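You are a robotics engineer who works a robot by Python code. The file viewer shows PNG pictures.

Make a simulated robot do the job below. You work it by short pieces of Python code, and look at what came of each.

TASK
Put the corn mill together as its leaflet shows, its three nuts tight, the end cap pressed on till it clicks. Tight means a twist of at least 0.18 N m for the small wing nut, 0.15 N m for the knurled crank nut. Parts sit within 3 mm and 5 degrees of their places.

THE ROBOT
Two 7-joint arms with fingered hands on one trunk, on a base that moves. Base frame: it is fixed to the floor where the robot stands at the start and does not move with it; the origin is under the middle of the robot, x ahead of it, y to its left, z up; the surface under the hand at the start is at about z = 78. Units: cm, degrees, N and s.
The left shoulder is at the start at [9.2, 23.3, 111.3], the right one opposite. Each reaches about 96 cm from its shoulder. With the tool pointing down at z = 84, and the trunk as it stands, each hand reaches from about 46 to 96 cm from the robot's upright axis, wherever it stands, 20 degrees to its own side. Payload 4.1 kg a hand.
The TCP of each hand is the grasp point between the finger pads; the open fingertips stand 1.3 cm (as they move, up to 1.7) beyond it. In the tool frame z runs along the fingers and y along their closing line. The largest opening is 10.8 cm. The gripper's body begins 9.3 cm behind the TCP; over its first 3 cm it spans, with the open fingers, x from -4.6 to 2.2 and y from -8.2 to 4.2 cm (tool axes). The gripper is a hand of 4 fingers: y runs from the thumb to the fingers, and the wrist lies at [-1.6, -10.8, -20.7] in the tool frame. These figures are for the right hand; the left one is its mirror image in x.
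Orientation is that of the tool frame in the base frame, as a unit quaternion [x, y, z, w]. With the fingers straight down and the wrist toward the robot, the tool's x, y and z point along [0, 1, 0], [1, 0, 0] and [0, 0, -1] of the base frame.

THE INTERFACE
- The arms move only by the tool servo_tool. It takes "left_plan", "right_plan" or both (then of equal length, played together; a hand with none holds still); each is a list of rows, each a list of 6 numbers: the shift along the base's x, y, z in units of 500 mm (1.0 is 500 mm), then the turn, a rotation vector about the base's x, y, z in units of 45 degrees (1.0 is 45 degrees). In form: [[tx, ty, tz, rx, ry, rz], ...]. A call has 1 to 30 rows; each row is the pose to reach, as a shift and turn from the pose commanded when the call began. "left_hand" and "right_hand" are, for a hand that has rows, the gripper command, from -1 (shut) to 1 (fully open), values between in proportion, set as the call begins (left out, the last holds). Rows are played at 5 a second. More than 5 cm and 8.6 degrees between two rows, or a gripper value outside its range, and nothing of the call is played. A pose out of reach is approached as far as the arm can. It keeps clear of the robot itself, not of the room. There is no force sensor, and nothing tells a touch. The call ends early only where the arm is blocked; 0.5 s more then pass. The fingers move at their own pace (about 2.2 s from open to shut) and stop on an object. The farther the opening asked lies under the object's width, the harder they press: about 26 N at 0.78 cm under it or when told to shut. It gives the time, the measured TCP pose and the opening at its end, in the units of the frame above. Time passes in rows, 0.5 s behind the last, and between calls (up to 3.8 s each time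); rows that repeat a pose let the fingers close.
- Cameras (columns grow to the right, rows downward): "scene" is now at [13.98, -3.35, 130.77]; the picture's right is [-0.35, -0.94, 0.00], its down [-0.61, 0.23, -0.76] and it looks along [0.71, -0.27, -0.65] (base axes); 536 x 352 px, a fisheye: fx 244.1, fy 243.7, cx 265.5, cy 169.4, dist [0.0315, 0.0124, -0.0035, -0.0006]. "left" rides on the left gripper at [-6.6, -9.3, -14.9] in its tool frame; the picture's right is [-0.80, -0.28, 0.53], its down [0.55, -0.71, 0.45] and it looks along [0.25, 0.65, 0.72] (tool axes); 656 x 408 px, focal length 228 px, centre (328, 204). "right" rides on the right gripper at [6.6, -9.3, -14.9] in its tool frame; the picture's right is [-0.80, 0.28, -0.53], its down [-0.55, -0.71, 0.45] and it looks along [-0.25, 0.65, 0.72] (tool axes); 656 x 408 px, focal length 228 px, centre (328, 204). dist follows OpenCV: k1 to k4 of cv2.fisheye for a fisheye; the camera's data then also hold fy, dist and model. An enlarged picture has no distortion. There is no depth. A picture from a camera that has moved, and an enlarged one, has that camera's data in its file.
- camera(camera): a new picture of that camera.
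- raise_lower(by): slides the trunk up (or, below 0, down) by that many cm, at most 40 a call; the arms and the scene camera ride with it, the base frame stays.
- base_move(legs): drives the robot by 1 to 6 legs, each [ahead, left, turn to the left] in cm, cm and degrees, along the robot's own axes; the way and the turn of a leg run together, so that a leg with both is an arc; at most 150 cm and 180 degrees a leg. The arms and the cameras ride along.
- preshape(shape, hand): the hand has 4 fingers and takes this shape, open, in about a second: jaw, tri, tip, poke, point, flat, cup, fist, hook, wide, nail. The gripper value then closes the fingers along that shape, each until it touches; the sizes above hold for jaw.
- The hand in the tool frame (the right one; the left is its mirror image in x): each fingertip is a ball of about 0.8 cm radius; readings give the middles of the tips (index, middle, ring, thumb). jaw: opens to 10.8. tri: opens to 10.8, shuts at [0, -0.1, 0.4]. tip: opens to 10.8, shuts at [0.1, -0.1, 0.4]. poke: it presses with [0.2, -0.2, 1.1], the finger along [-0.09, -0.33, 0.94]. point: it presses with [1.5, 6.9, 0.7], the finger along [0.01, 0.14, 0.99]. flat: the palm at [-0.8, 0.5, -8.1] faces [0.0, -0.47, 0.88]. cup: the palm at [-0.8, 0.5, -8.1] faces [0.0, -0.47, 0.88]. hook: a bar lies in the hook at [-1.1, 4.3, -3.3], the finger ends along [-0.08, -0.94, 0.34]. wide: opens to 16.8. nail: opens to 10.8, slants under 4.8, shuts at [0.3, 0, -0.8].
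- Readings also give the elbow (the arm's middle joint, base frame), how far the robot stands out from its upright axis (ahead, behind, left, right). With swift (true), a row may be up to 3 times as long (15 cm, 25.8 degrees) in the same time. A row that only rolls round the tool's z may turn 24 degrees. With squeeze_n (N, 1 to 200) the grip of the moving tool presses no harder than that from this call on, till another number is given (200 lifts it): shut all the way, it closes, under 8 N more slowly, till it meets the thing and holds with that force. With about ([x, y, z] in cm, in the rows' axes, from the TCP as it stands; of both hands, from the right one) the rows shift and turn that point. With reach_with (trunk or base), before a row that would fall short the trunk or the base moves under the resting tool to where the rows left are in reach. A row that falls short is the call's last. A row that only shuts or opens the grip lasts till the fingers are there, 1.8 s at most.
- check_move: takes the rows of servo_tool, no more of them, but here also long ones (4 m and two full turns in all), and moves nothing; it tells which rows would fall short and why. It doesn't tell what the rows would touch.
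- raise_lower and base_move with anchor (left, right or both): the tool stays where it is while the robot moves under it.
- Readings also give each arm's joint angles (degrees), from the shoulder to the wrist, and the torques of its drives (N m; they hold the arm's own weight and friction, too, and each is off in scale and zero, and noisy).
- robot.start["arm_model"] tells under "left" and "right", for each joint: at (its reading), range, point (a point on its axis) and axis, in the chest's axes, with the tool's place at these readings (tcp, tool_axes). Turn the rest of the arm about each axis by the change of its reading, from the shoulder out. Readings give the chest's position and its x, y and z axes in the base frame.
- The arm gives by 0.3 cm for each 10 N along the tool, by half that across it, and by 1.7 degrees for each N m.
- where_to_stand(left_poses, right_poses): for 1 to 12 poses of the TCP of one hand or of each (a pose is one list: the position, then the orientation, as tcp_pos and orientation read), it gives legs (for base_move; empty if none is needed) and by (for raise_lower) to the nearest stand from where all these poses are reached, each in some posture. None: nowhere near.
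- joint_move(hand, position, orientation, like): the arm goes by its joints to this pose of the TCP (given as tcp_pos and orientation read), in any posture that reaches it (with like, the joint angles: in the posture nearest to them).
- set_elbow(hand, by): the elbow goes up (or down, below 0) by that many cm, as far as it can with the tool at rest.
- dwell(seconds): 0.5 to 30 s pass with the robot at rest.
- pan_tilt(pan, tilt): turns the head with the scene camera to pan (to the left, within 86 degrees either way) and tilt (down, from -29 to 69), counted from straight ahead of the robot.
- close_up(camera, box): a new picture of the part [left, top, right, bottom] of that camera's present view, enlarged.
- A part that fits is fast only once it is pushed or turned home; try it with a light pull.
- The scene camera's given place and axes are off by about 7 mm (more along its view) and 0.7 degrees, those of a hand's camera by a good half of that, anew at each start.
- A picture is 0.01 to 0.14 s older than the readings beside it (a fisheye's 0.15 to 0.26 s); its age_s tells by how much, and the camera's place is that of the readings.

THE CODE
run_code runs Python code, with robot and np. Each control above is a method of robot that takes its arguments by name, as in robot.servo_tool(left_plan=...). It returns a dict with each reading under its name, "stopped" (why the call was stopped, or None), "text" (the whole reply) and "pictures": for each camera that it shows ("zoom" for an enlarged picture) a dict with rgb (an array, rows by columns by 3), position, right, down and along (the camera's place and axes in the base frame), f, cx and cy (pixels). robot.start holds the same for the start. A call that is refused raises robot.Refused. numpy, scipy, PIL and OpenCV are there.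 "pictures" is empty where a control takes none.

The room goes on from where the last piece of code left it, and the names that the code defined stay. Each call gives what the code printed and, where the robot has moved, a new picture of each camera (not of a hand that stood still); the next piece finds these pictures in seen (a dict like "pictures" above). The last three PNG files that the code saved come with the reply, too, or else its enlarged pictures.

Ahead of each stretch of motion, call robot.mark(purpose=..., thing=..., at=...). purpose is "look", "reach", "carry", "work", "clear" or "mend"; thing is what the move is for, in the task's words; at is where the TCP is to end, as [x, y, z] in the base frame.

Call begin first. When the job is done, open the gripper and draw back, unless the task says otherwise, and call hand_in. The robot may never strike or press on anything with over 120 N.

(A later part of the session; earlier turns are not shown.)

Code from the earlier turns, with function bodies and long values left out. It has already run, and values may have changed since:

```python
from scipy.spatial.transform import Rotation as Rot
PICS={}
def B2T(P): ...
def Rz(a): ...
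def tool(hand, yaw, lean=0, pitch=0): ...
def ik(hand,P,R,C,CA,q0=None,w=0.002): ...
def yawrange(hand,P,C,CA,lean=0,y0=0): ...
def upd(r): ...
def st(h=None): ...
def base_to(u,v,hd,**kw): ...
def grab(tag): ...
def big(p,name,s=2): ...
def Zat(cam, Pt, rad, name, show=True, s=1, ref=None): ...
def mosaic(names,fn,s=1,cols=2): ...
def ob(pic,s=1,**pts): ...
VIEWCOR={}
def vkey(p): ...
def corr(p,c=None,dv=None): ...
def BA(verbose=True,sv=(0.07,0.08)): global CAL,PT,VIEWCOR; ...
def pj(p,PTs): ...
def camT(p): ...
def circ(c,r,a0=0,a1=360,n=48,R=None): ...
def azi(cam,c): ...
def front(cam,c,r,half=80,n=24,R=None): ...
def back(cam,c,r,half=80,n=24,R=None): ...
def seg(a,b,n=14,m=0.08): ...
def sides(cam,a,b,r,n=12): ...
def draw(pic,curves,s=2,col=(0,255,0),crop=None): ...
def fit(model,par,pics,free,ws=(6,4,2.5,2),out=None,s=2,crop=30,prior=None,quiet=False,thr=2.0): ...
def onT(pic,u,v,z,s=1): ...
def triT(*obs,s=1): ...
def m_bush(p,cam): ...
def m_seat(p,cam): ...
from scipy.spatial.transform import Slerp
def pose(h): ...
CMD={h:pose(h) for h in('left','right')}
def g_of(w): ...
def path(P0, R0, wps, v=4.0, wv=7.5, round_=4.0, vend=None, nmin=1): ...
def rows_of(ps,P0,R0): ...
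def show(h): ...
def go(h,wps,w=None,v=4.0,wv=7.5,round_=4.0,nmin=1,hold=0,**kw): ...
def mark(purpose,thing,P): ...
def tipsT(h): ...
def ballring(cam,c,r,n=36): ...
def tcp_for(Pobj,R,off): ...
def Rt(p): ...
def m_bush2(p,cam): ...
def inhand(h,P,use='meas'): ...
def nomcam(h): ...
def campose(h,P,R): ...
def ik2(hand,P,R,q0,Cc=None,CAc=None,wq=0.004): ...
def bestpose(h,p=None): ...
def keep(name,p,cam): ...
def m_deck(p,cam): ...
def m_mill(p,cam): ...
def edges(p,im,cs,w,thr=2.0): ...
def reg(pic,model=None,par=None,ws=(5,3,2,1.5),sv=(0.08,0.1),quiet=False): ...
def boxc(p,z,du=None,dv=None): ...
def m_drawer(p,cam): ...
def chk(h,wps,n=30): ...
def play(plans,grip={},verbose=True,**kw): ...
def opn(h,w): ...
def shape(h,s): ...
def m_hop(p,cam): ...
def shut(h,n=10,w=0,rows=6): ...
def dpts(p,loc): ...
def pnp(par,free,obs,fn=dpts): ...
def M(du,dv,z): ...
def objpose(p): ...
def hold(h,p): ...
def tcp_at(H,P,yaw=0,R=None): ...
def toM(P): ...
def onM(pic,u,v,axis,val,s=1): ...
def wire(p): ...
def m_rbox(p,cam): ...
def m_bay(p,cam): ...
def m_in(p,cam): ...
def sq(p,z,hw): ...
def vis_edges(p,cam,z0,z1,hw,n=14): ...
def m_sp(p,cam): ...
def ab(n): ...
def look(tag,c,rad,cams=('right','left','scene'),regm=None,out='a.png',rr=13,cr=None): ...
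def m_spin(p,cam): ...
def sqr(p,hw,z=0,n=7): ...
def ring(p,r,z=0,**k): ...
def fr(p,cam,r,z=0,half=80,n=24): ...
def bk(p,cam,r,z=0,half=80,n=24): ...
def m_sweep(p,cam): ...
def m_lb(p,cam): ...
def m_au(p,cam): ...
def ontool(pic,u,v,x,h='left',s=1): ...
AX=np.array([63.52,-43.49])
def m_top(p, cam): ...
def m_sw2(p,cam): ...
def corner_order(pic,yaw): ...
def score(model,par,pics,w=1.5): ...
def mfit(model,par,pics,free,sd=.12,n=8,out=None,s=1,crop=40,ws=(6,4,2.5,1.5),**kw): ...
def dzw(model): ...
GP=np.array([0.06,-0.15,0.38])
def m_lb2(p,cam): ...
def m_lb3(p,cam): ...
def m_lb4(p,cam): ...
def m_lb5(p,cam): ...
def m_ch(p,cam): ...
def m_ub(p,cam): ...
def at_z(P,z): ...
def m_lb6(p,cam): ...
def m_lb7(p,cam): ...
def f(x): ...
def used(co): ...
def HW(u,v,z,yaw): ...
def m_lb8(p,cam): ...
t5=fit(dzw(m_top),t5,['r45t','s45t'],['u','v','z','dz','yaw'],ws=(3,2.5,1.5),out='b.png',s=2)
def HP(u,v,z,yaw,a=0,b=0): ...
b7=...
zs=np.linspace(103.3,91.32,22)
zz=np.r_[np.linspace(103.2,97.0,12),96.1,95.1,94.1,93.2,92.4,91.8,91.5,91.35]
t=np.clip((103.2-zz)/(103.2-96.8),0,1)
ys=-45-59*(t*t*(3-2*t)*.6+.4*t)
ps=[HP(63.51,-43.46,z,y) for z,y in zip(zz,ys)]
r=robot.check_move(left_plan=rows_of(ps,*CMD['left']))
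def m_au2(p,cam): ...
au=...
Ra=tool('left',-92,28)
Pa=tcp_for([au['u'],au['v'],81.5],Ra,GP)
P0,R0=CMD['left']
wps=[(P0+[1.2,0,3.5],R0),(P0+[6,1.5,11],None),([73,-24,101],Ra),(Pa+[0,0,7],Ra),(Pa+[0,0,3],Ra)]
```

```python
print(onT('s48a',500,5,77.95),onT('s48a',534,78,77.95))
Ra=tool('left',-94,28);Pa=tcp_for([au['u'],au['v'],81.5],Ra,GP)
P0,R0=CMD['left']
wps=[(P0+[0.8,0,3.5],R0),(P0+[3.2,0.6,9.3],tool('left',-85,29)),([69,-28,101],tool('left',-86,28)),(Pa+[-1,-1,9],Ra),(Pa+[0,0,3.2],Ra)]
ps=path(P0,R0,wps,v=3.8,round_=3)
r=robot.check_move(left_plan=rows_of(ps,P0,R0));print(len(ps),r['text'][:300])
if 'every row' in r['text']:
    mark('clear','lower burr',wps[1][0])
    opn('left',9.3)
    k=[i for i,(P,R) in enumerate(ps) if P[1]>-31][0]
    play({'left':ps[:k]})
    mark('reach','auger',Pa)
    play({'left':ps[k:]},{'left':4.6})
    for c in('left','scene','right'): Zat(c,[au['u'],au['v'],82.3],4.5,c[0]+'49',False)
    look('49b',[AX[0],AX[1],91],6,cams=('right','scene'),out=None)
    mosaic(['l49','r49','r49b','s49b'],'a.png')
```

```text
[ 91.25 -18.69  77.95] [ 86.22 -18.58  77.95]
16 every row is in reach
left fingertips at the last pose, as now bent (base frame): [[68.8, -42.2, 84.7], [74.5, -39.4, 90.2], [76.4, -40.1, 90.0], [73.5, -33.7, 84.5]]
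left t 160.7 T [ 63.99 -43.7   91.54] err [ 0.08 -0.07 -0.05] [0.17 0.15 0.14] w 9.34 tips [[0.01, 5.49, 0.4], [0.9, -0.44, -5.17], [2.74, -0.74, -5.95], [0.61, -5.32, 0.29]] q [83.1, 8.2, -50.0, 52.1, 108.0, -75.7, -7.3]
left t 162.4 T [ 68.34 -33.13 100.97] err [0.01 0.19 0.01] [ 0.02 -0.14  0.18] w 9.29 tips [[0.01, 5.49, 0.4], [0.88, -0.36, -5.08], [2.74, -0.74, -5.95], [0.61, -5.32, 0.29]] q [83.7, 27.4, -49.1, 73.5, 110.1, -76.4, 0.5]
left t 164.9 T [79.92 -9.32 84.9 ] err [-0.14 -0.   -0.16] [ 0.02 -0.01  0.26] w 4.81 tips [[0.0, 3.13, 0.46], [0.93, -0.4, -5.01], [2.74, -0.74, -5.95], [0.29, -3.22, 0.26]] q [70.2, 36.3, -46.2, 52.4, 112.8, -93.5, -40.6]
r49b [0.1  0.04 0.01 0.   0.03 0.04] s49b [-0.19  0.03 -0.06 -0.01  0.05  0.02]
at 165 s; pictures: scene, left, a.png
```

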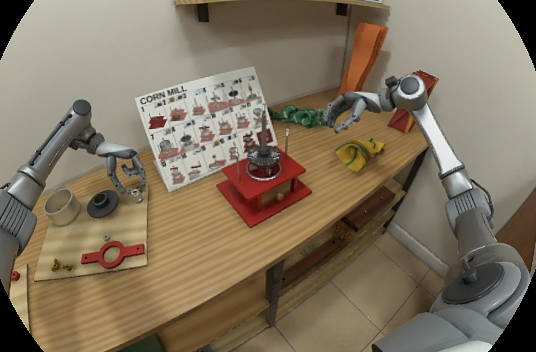

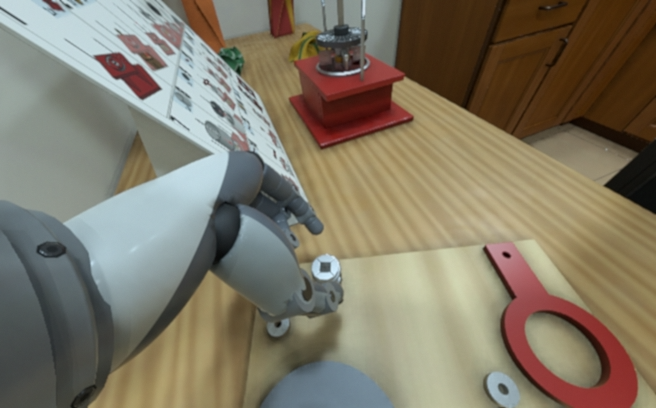

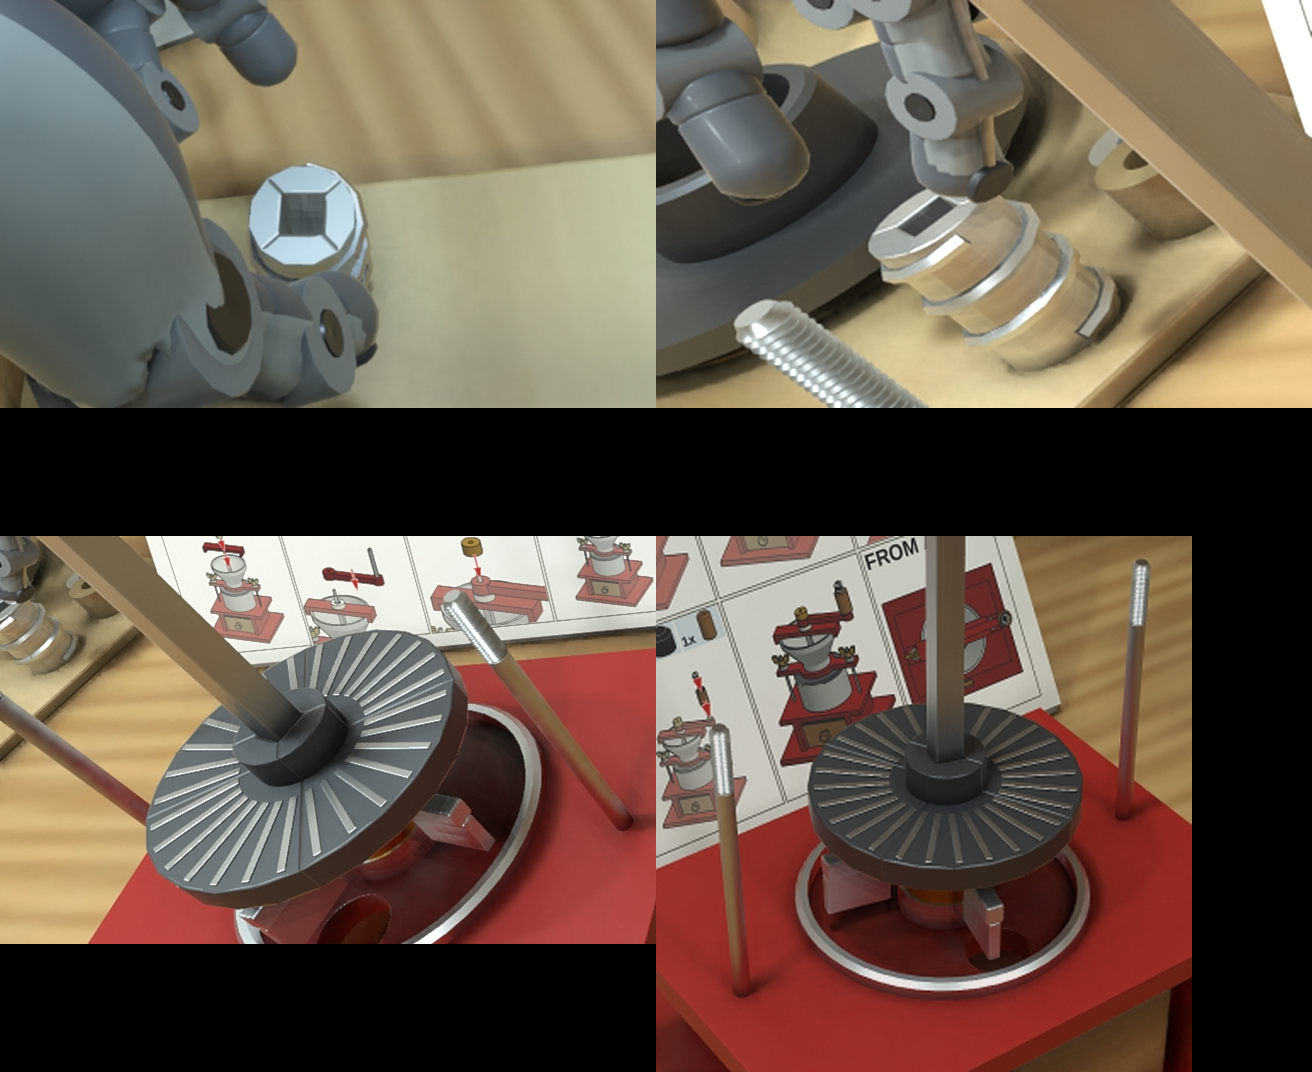

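```python
m_lb9=lambda p,cam:[ring(p,p['R'],0,n=72),fr(p,cam,p['R'],-p['t'],70,30),fr(p,cam,1.29,p['h'],100,20)]+[dpts(p,seg([.75,0,p['h']],[1.25,0,p['h']],4)@Rz(45+90*k).T) for k in range(4)]
b9=mfit(m_lb9,dict(b7,u=63.52,v=-43.48,z=91.3,a=0,b=0,yaw=-103),['r49b','s49b'],['u','v','z','a','b'],ws=(6,4,2.5,1.5),sd=.1,n=4)
for c in('right','scene'): Zat(c,[AX[0],AX[1],102.5],3,c[0]+'49t',False)
t9=fit(dzw(m_top),dict(t5,yaw=-13.5,len=3.0,_c={}),['r49t','s49t'],['u','v'],ws=(6,4,2.5,1.5))
t9=fit(dzw(m_top),t9,['r49t','s49t'],['u','v','z','dz','yaw'],ws=(3,2.5,1.5),out='b.png',s=2)
a2=mfit(m_au2,dict(au,bot=0),['l49'],['u','v','yaw'],ws=(12,8,5,3,1.5),sd=.12,n=6,out='a.png',s=2)
print(tipsT('left'))
```

```text
{'u': 63.45, 'v': -43.55, 'z': 91.32, 'a': 0.0, 'b': -0.19} scores [0.67, 0.67, 0.67, 0.67]
{'u': 63.46, 'v': -43.54} med px 0.29
{'u': 63.46, 'v': -43.53, 'z': 103.24, 'dz': -0.03, 'yaw': -13.44} med px 0.2
{'u': 79.86, 'v': -9.1, 'yaw': -22.38} scores [0.58, 0.57, 0.57, 0.57]
[[ 79.5  -12.43  84.49]
 [ 83.11  -9.13  88.89]
 [ 85.17  -8.92  88.87]
 [ 80.26  -6.11  84.54]]
at 165 s; pictures: b.png, a.png
```

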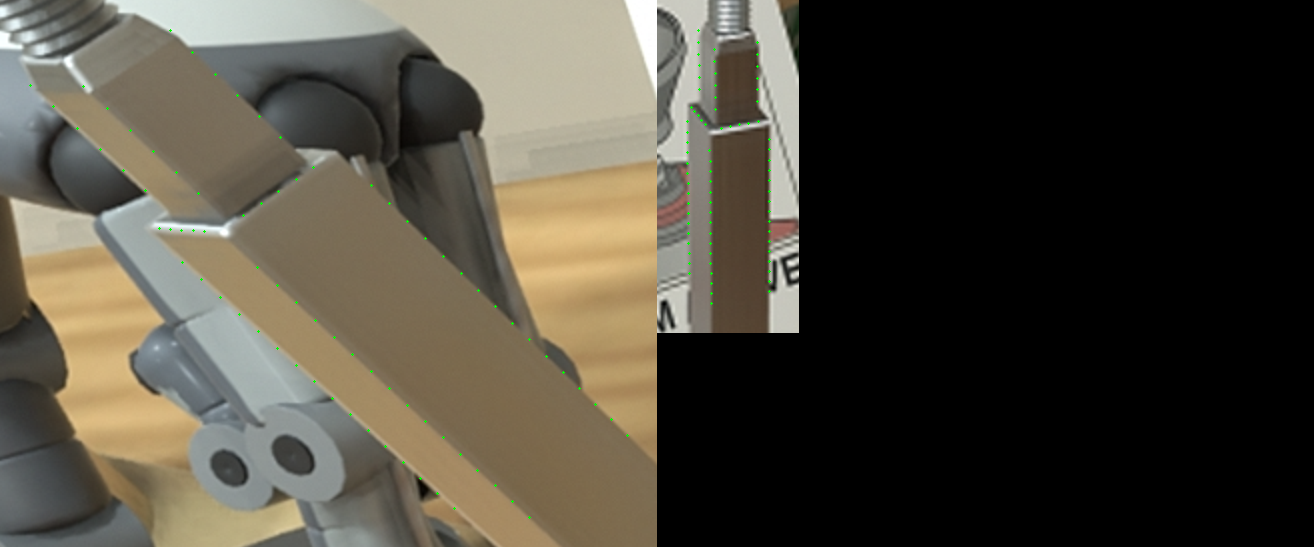

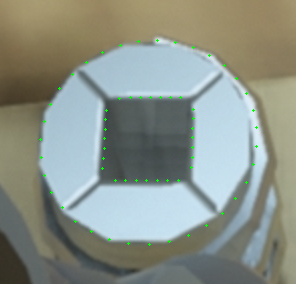

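```python
Pa=tcp_for([79.95,-9.14,81.5],Ra,GP)
go('left',[(Pa,Ra)],v=2)
shut('left',14,rows=6)
for c in('left','scene','right'): Zat(c,[au['u'],au['v'],81.5],4,c[0]+'50',False)
a3=mfit(m_au2,dict(au,bot=0),['l50','s50','r50'],['u','v','z','yaw'],ws=(12,8,5,3,1.5),sd=.15,n=8)
mosaic([draw(n,m_au2(dict(a3,bot=1),camT(corr(n))),1) for n in('l50','s50','r50')],'a.png')
print(tipsT('left'))
```

```text
left t 166.0 T [79.91 -9.14 81.86] err [-0.15  0.16 -0.  ] [ 0.02 -0.01  0.26] w 4.81 tips [[0.0, 3.13, 0.46], [0.93, -0.4, -5.01], [2.74, -0.74, -5.95], [0.29, -3.22, 0.26]] q [68.6, 34.4, -46.2, 49.6, 111.1, -92.6, -43.6]
left t 168.9 T [79.91 -9.14 81.87] err [-0.15  0.16  0.01] [ 0.02 -0.01  0.26] w 1.89 tips [[0.0, 1.67, 0.42], [0.85, -0.15, -6.39], [2.73, -0.4, -7.09], [0.07, -1.9, 0.29]] q [68.6, 34.5, -46.2, 49.8, 111.1, -92.5, -43.5]
{'u': 79.75, 'v': -9.12, 'z': 82.55, 'yaw': -27.81} scores [0.42, 0.42, 0.4, 0.38]
[[ 79.6  -10.79  81.5 ]
 [ 83.66  -9.24  87.11]
 [ 85.66  -9.12  86.85]
 [ 79.96  -7.24  81.58]]
at 169 s; pictures: scene, left, a.png
```

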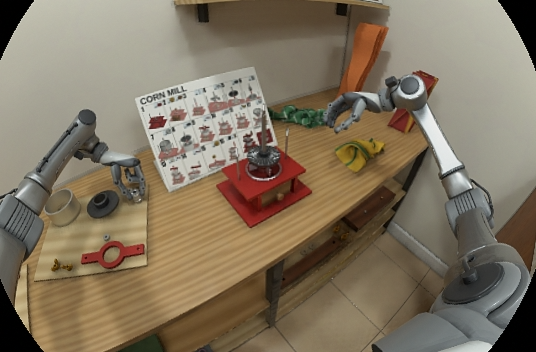

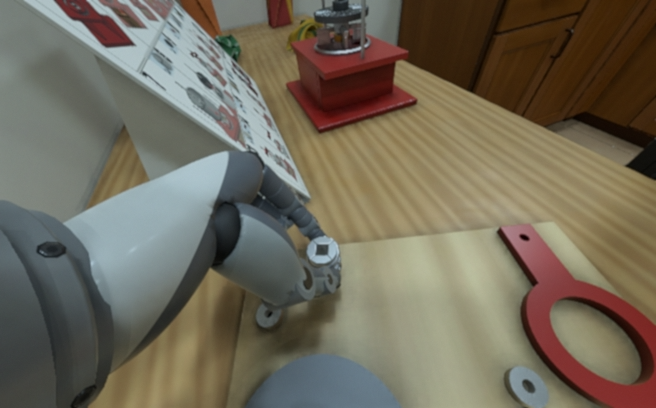

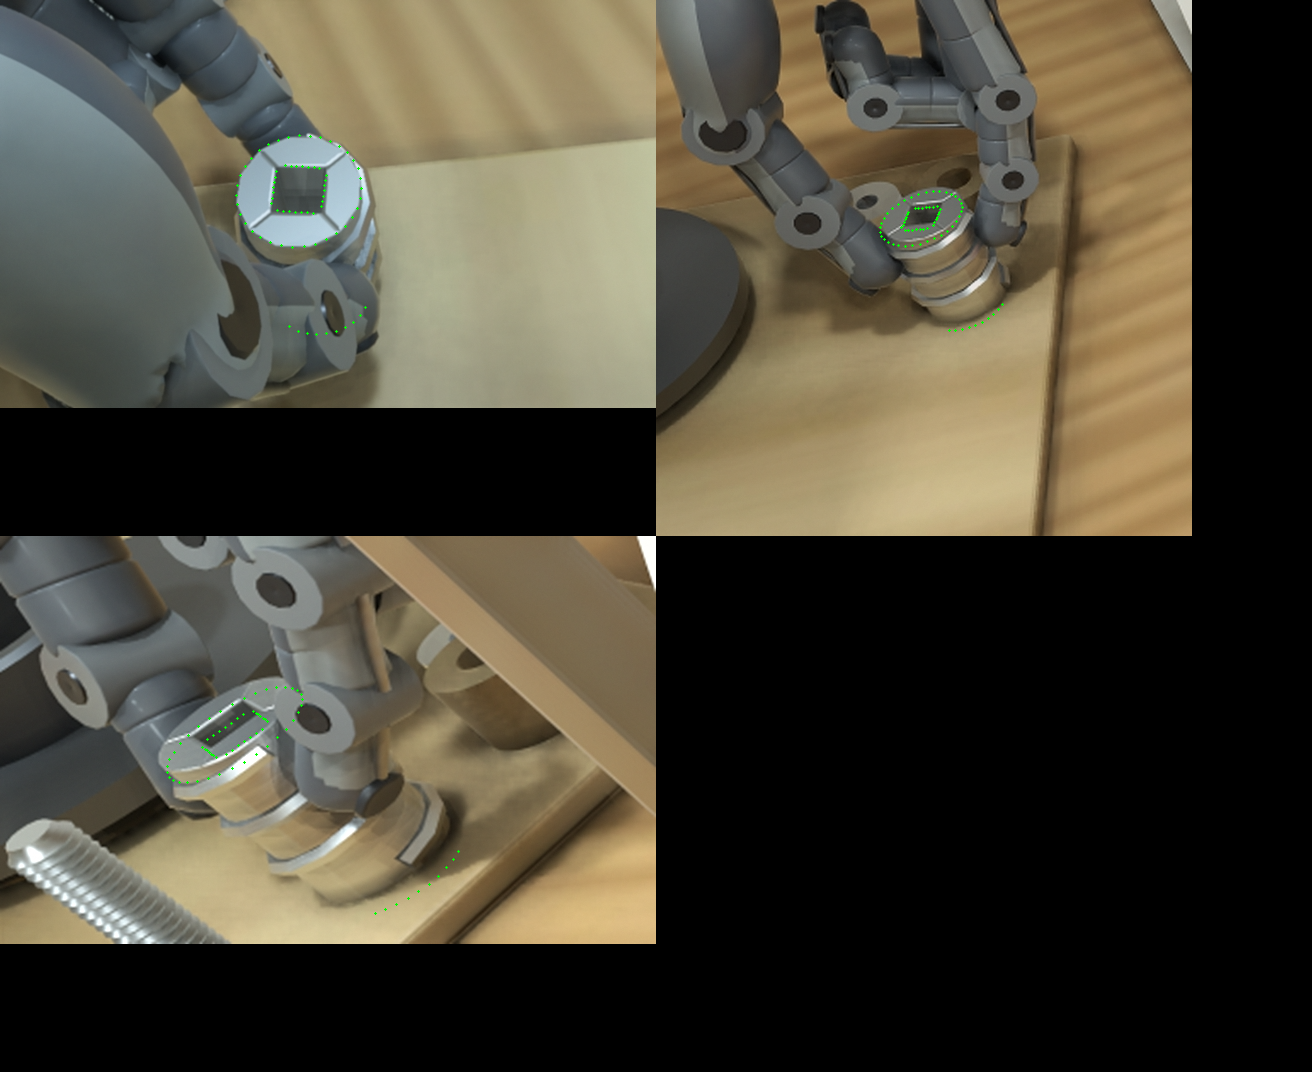

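```python
H=hold('left',dict(u=79.9,v=-9.14,z=82.6,yaw=-24))
SX=np.array([63.48,-43.52])
wps=[HP(79.5,-9.2,88,-24),HP(71,-20,104,-19),HP(64.5,-39,112.8,-14),HP(*SX,112.3,-13.4),HP(*SX,110.8,-13.4)]
chk('left',wps+[HP(*SX,96.5,-13.4)])
mark('carry','auger',wps[-1][0])
go('left',wps,v=3.8,round_=4)
look('51',[AX[0],AX[1],107],5,out=None)
mosaic(['r51','l51','s51'],'a.png')
```

```text
11 rows: every row is in reach
left t 172.8 T [ 63.68 -43.65 109.97] err [ 0.01 -0.   -0.09] [0.09 0.04 0.07] w 1.88 tips [[0.0, 1.67, 0.42], [0.85, -0.15, -6.39], [2.73, -0.4, -7.09], [0.07, -1.9, 0.29]] q [97.1, 16.1, -48.7, 60.7, 109.5, -76.3, 7.3]
r51 [ 0.07  0.04  0.02 -0.03  0.05  0.04] l51 [-0.08  0.02 -0.15  0.02  0.06  0.02] s51 [-0.18  0.02 -0.06  0.02  0.06  0.04]
at 173 s; pictures: scene, left, a.png
```

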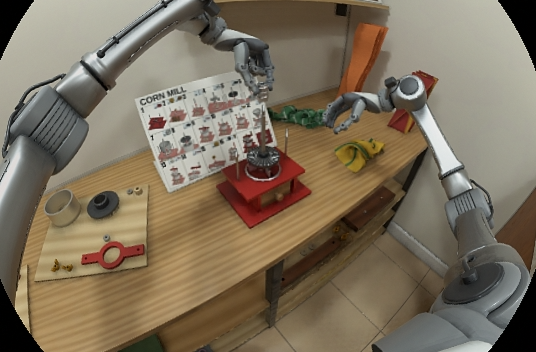

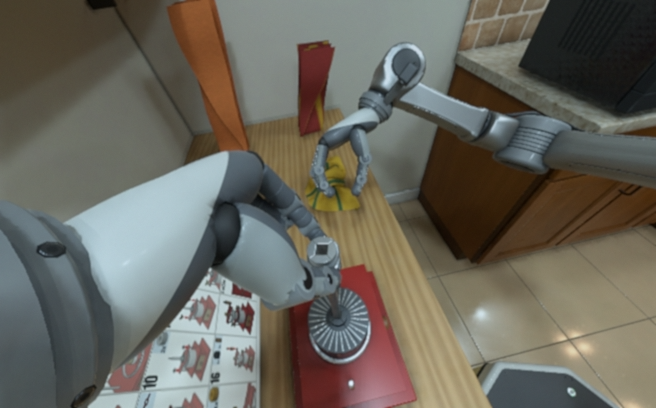

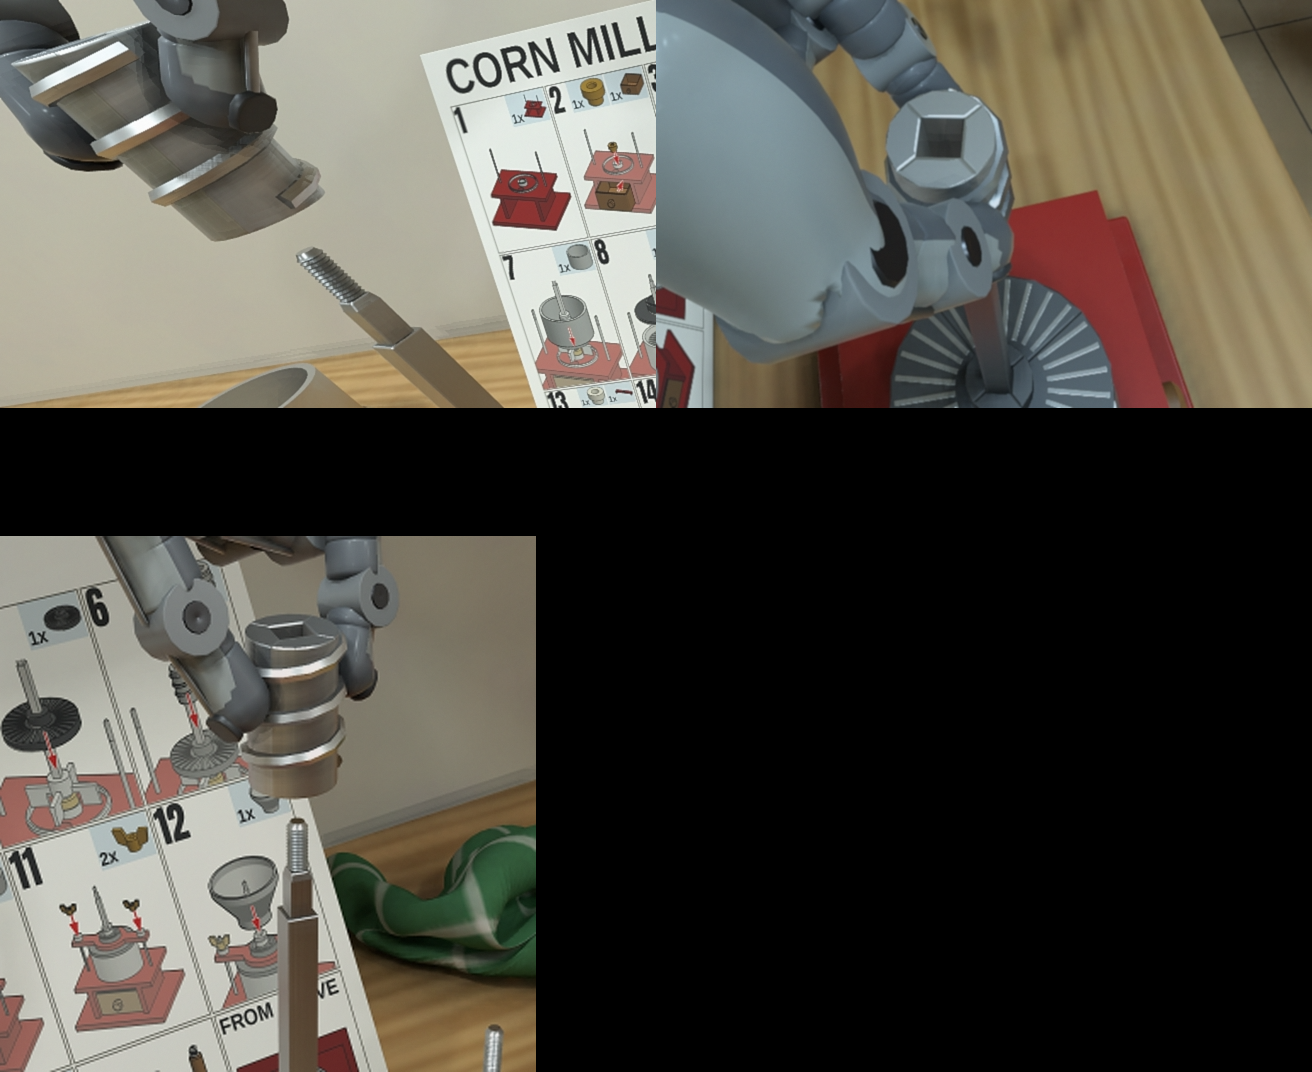

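```python
def m_au3(p,cam):
    R=p['R'];Hh=p['H']
    if cam[2]>115 and cam[0]>35 and cam[1]>-55: return [ring(p,R,n=36)]+sqr(p,p['hw'])
    A_=dpts(p,[[0,0,-Hh+.05],[0,0,-Hh+.6]])
    o=[fr(p,cam,R,-Hh,75,24)]
    if cam[0]<35: o+=[ring(p,R,n=36)]+sqr(p,p['hw'])+sides(cam,A_[0],A_[1],R,4)
    else:
        s=sides(cam,A_[0],dpts(p,[[0,0,-Hh+.8]])[0],R,6);o+=[min(s,key=lambda c:c[0][0])]
        o+=[fr(p,cam,R,0,60,12)]
    return o
def au_look(tag,z,guess):
    look(tag,[AX[0],AX[1],z-2],3.2,out=None)
    a=mfit(m_au3,guess,[c+tag for c in'rls'],['u','v','z','a','b','yaw'],ws=(10,6,4,2.5,1.5),sd=.12,n=10,out='a.png',s=2)
    print('bottom',dpts(a,[[0,0,-a['H']]]));return a
a4=au_look('51b',110.7,dict(au,u=63.45,v=-43.45,z=110.75,H=4.0,R=1.2,a=0,b=0,yaw=-13.4))
t4=fit(dzw(m_top),dict(t9,len=2.0,thread=1,_c={}),['r51','s51'],['u','v','z'],ws=(3,2.5,1.5),out='b.png')
```

```text
r51b [ 0.07  0.04  0.02 -0.03  0.05  0.06] l51b [-0.11  0.02 -0.13  0.01  0.1   0.01] s51b [-0.18  0.02 -0.07  0.02  0.06  0.04] 
{'u': 63.63, 'v': -43.45, 'z': 110.86, 'a': 0.24, 'b': 0.88, 'yaw': -15.13} scores [0.51, 0.51, 0.5, 0.49]
bottom [[ 63.57 -43.44 106.86]]
{'u': 63.46, 'v': -43.52, 'z': 103.23} med px 0.23
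at 173 s; pictures: a.png, b.png
```

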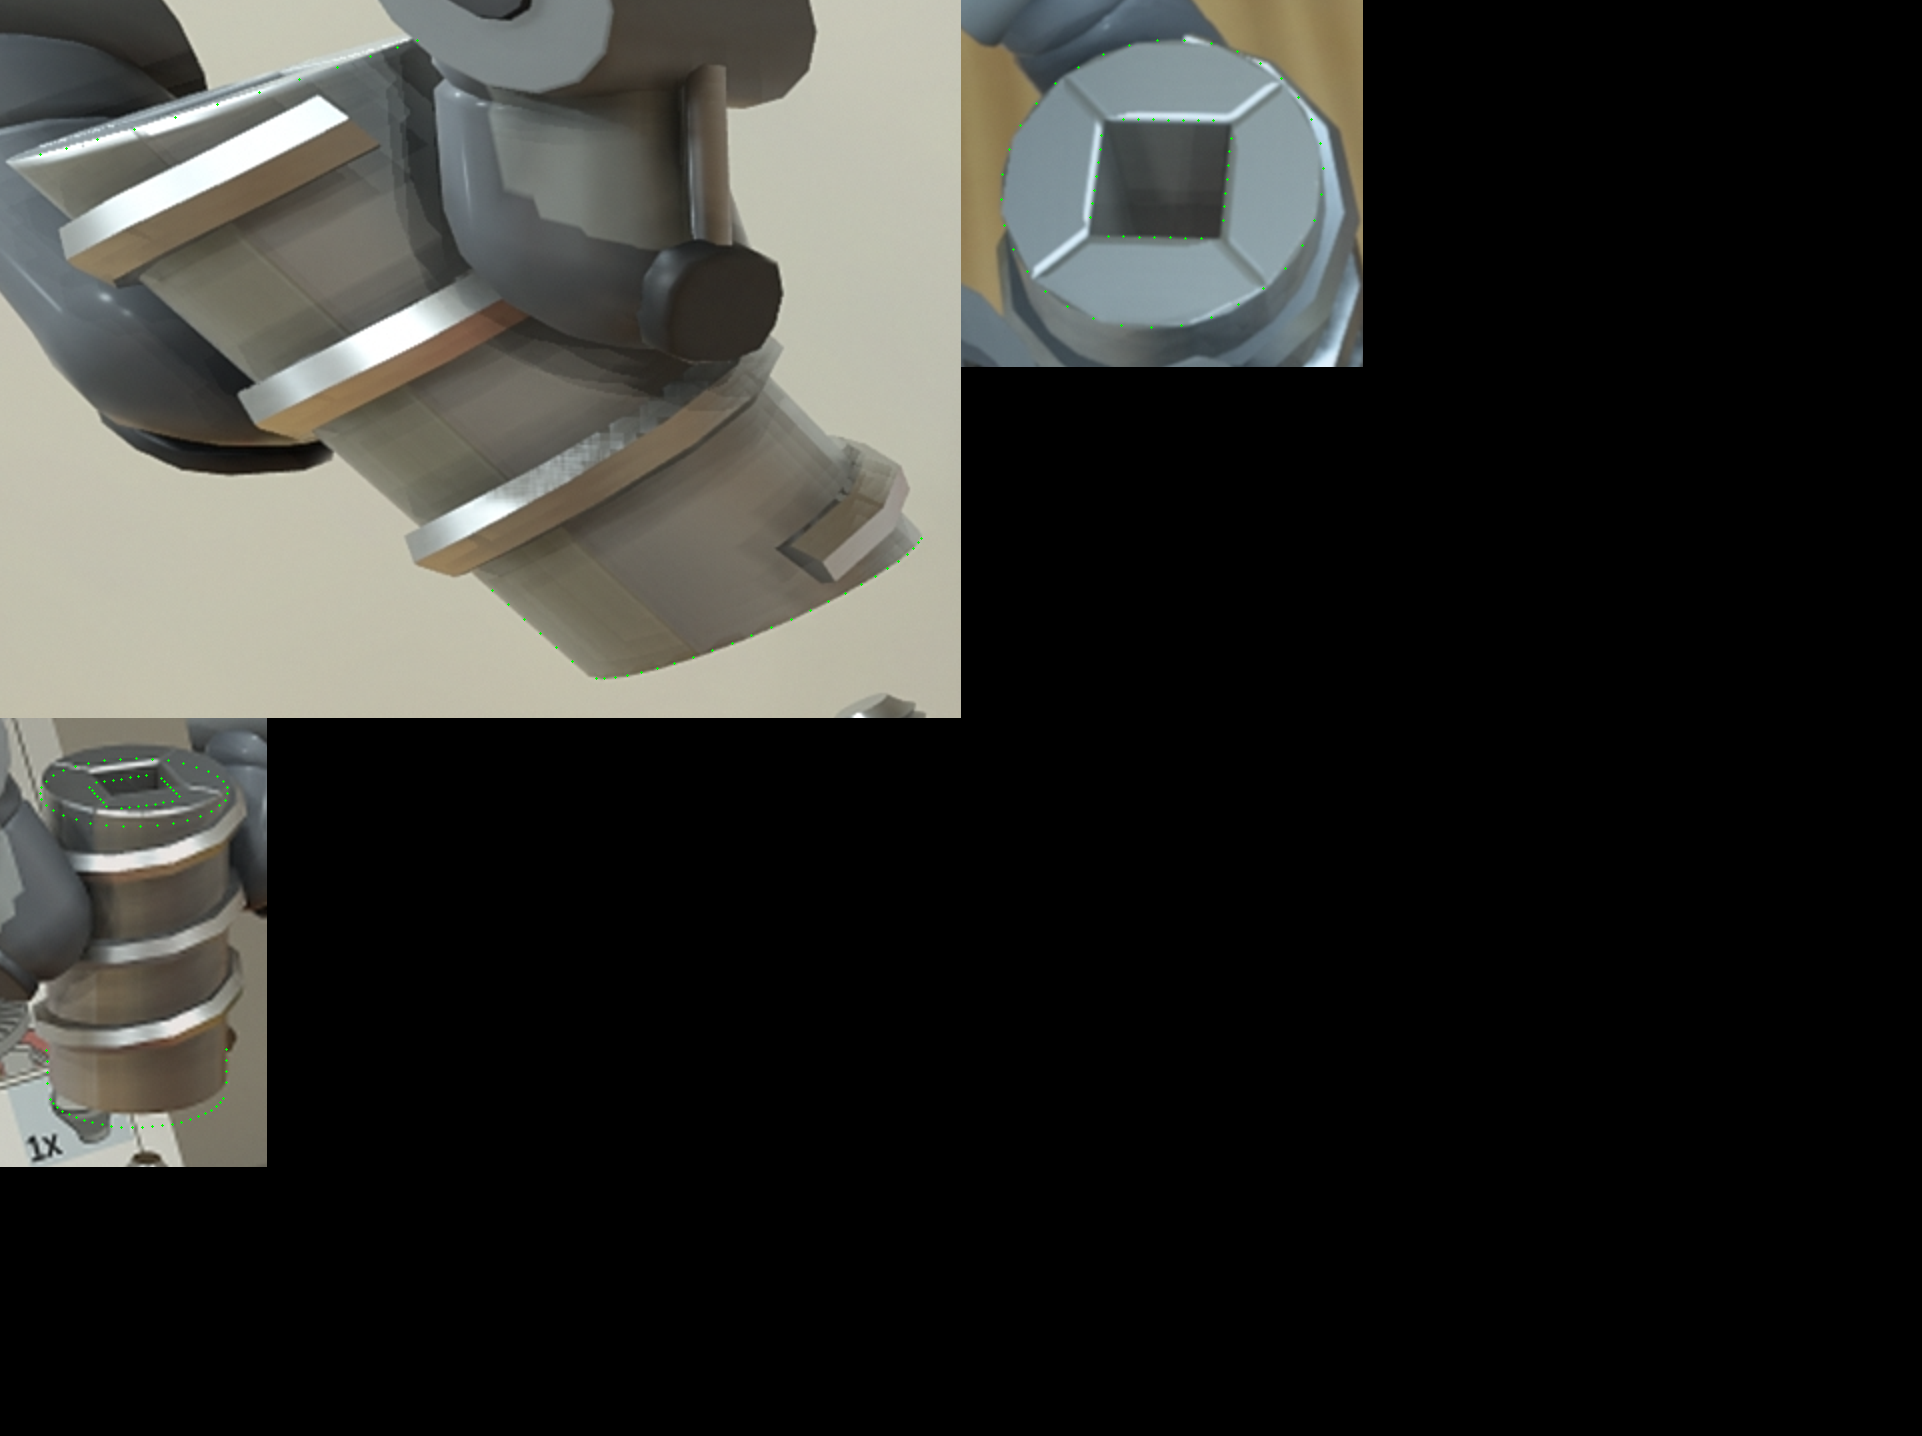

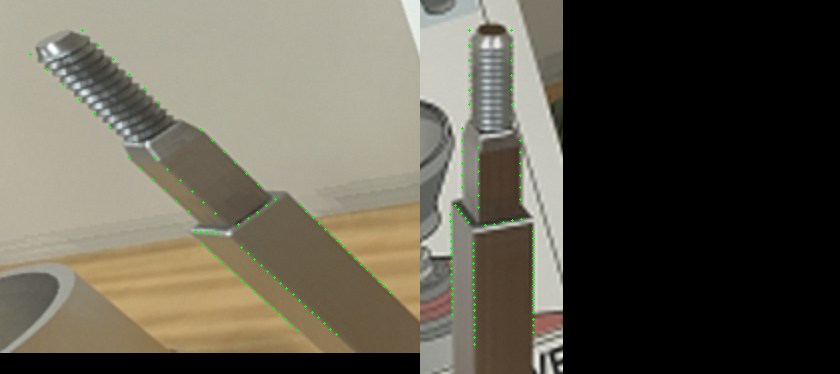

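```python
H=hold('left',a4);SX=np.array([63.46,-43.52])
go('left',[HP(*SX,110.5,-13.4),HP(*SX,107.45,-13.4)],v=1.1,wv=3,round_=.2)
a5=au_look('52',107.4,dict(a4,u=SX[0],v=SX[1],z=107.45,a=0,b=0,yaw=-13.4))
for c in('right','scene'): Zat(c,[AX[0],AX[1],102.5],3,c[0]+'52t',False)
t4=fit(dzw(m_top),dict(t9,len=2.5,thread=0,z2=.25,_c={}),['r52t','s52t'],['u','v','yaw'],ws=(3,2.5,1.5),out='b.png')
```

```text
left t 174.5 T [ 63.45 -43.77 106.67] err [-0.08 -0.06  0.02] [-0.02  0.18  0.12] w 1.84 tips [[-0.26, 1.62, 0.44], [0.85, -0.15, -6.39], [2.73, -0.4, -7.09], [0.07, -1.9, 0.29]] q [93.1, 17.5, -50.7, 67.5, 106.1, -71.7, 10.6]
r52 [ 0.1   0.09  0.02  0.17  0.09 -0.05] l52 [ 0.13 -0.02 -0.03 -0.06 -0.36  0.01] s52 [-0.17  0.04 -0.02  0.02  0.04  0.03] 
{'u': 63.23, 'v': -43.54, 'z': 107.49, 'a': -0.87, 'b': -0.93, 'yaw': -16.19} scores [0.62, 0.59, 0.59, 0.59]
bottom [[ 63.29 -43.61 103.5 ]]
{'u': 63.47, 'v': -43.52, 'yaw': -13.97} med px 0.23
at 175 s; pictures: scene, left, a.png, b.png
```

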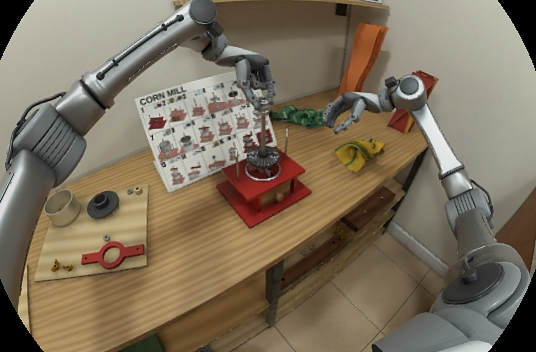

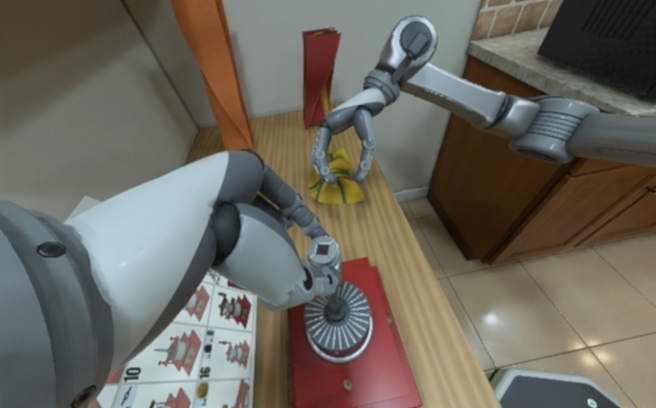

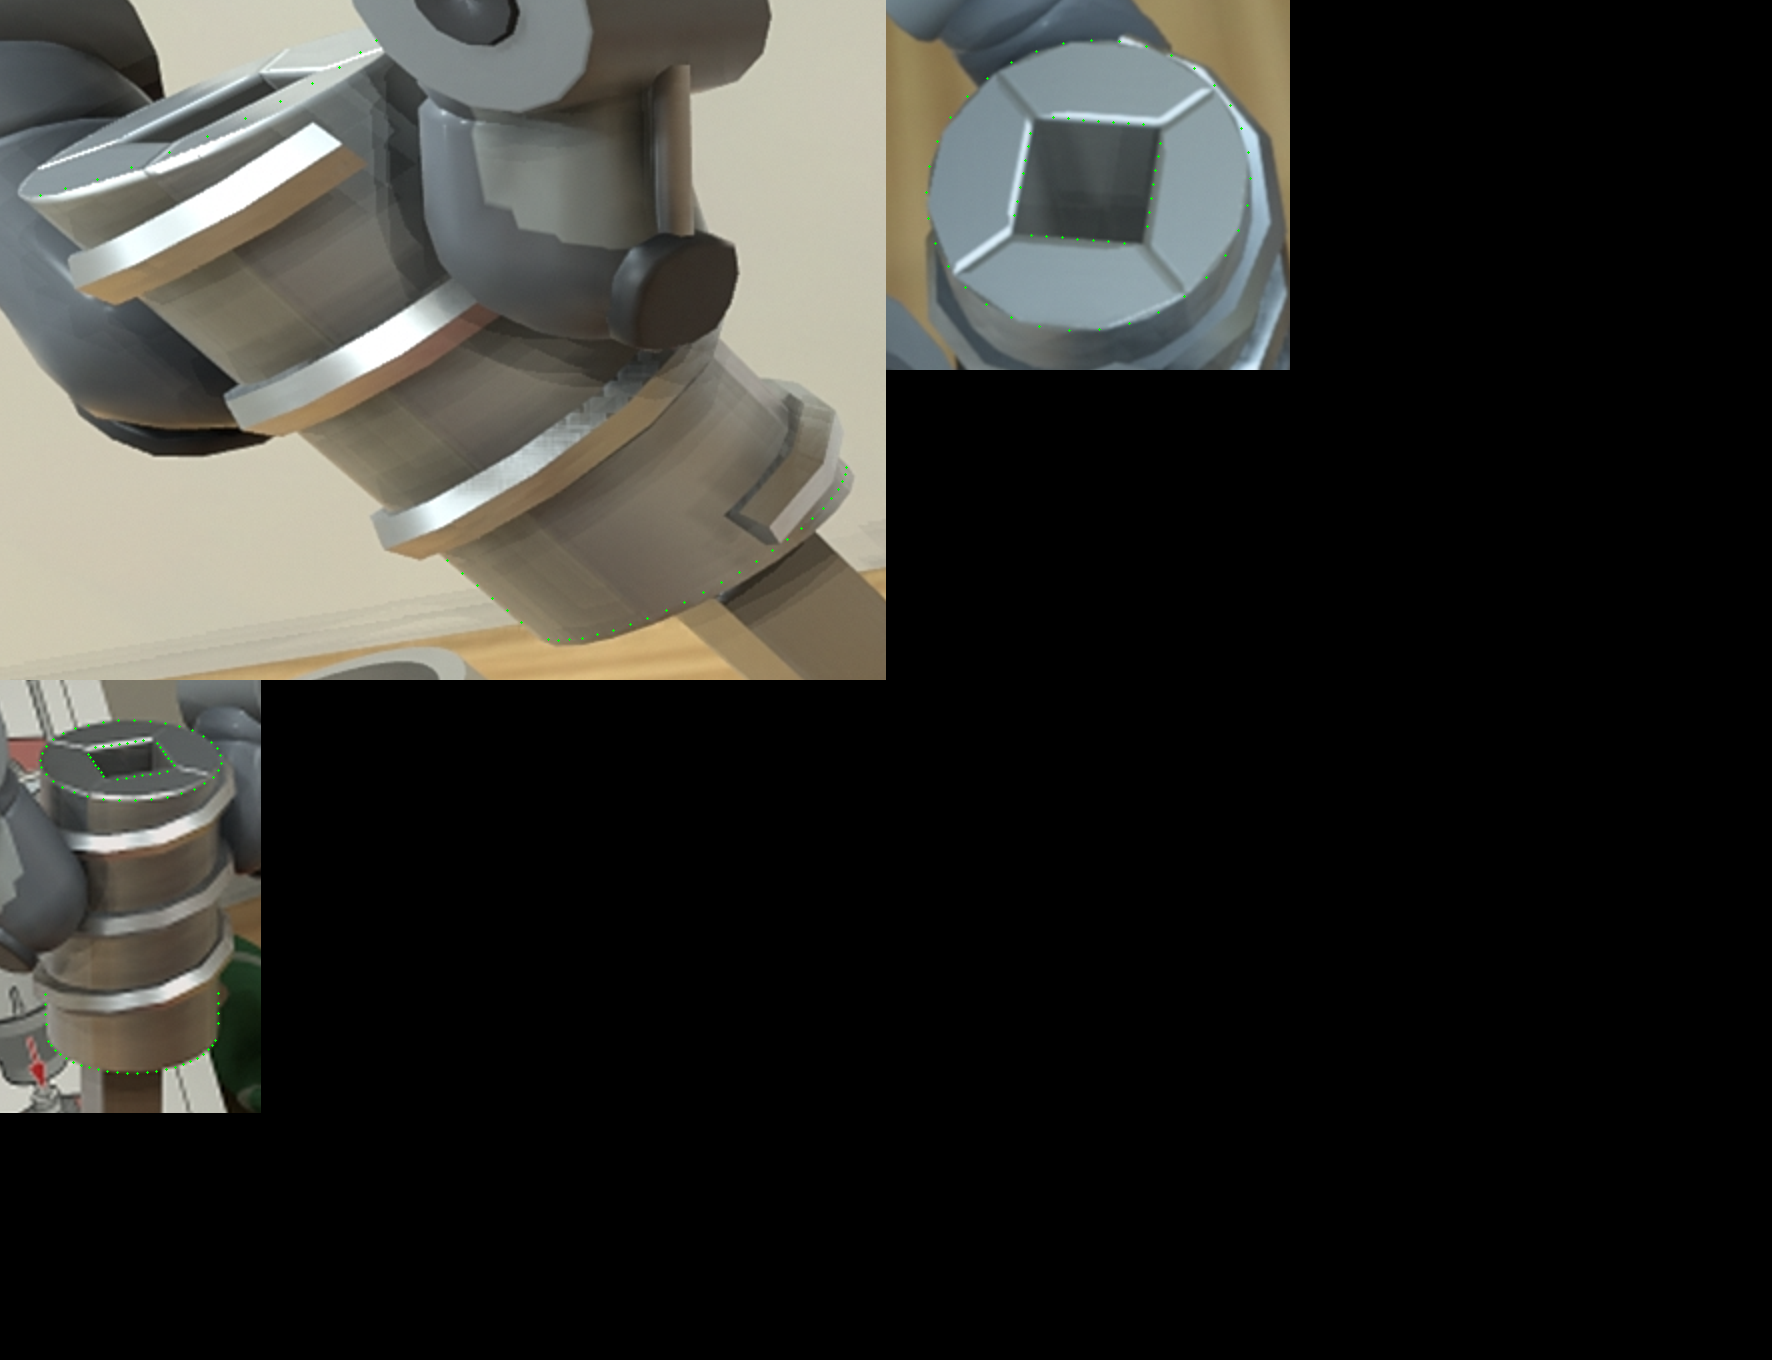

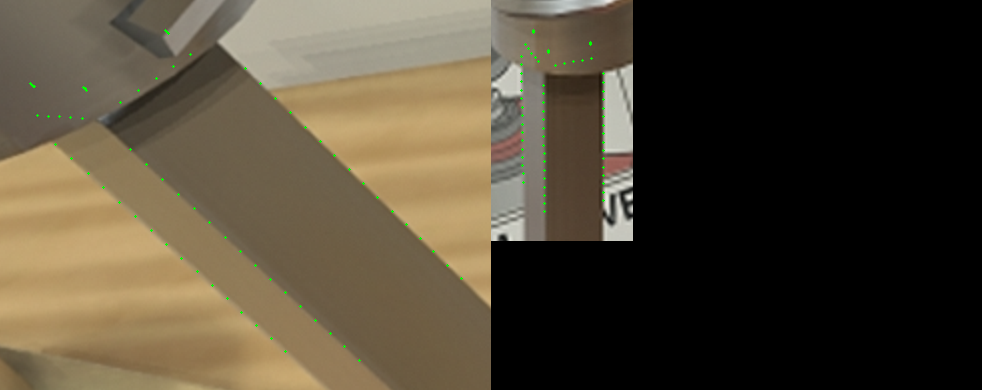

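```python
a6=mfit(dzw(m_au3),dict(a5,dz=-.05),['r52','s52'],['u','v','z','a','b','dz'],ws=(6,4,2.5,1.5),sd=.06,n=8,out='a.png',s=2)
print('bottom',dpts(a6,[[0,0,-a6['H']]]))
t4=fit(dzw(m_top),dict(t4,len=.9,_c={}),['r52','s52'],['u','v'],ws=(3,2.5,1.5))
print(VIEWCOR[vkey(PICS['r52'])],VIEWCOR[vkey(PICS['r52t'])])
a7=fit(m_au3,a6,['l52'],['u','v','yaw'],ws=(16,10,6,4,2.5,1.5))
```

```text
{'u': 63.26, 'v': -43.55, 'z': 107.49, 'a': -0.84, 'b': -0.49, 'dz': -0.07} scores [0.72, 0.71, 0.71, 0.7]
bottom [[ 63.3  -43.61 103.49]]
{'u': 63.47, 'v': -43.53} med px 0.02
[ 0.1   0.09  0.02  0.17  0.09 -0.05] [ 0.1   0.09  0.02  0.17  0.09 -0.05]
{'u': 63.23, 'v': -43.55, 'yaw': -16.35} med px 0.37
at 175 s; pictures: a.png
```

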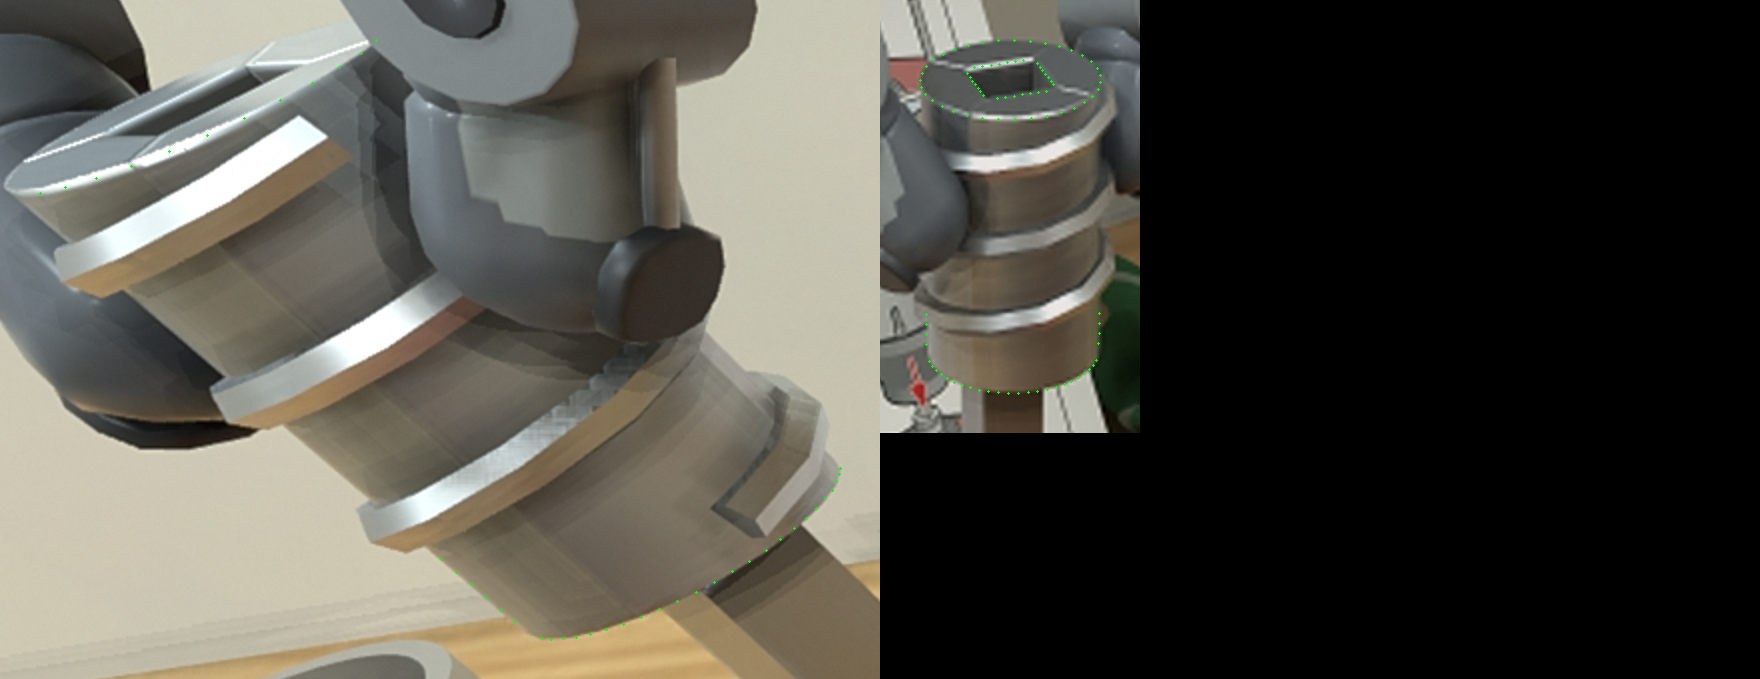

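```python
H=hold('left',dict(a6,yaw=-16.3));SX=np.array([63.47,-43.53])
Pn,Rn=HP(*SX,107.47,-13.6);P0,R0=CMD['left']
mid=((P0+Pn)/2,Slerp([0,1],Rot.from_matrix([R0,Rn]))(.6).as_matrix())
mark('work','auger',HP(*SX,96.45,-13.6)[0])
play({'left':[mid,(Pn,Rn),(Pn+[0,0,-.1],Rn),(Pn+[0,0,-.3],Rn),(Pn+[0,0,-.6],Rn),(Pn+[0,0,-.9],Rn)]})
a5=au_look('53',106.6,dict(a6,u=SX[0],v=SX[1],z=106.6,a=0,b=0,yaw=-13.4))
```

```text
left t 176.2 T [ 63.7  -43.65 105.59] err [-0.03  0.02 -0.14] [-0.06  0.06  0.06] w 1.81 tips [[-0.26, 1.62, 0.44], [0.85, -0.15, -6.39], [2.73, -0.4, -7.09], [0.07, -1.9, 0.29]] q [92.4, 18.0, -51.8, 69.1, 104.6, -70.5, 14.1]
r53 [ 0.1   0.06  0.01  0.12  0.1  -0.05] l53 [ 0.01 -0.05 -0.02 -0.01  0.01 -0.02] s53 [-0.18  0.05 -0.02  0.02  0.04  0.04] 
{'u': 63.48, 'v': -43.51, 'z': 106.55, 'a': -0.06, 'b': 0.0, 'yaw': -13.95} scores [0.53, 0.53, 0.51, 0.51]
bottom [[ 63.47 -43.51 102.55]]
at 176 s; pictures: scene, left, a.png
```

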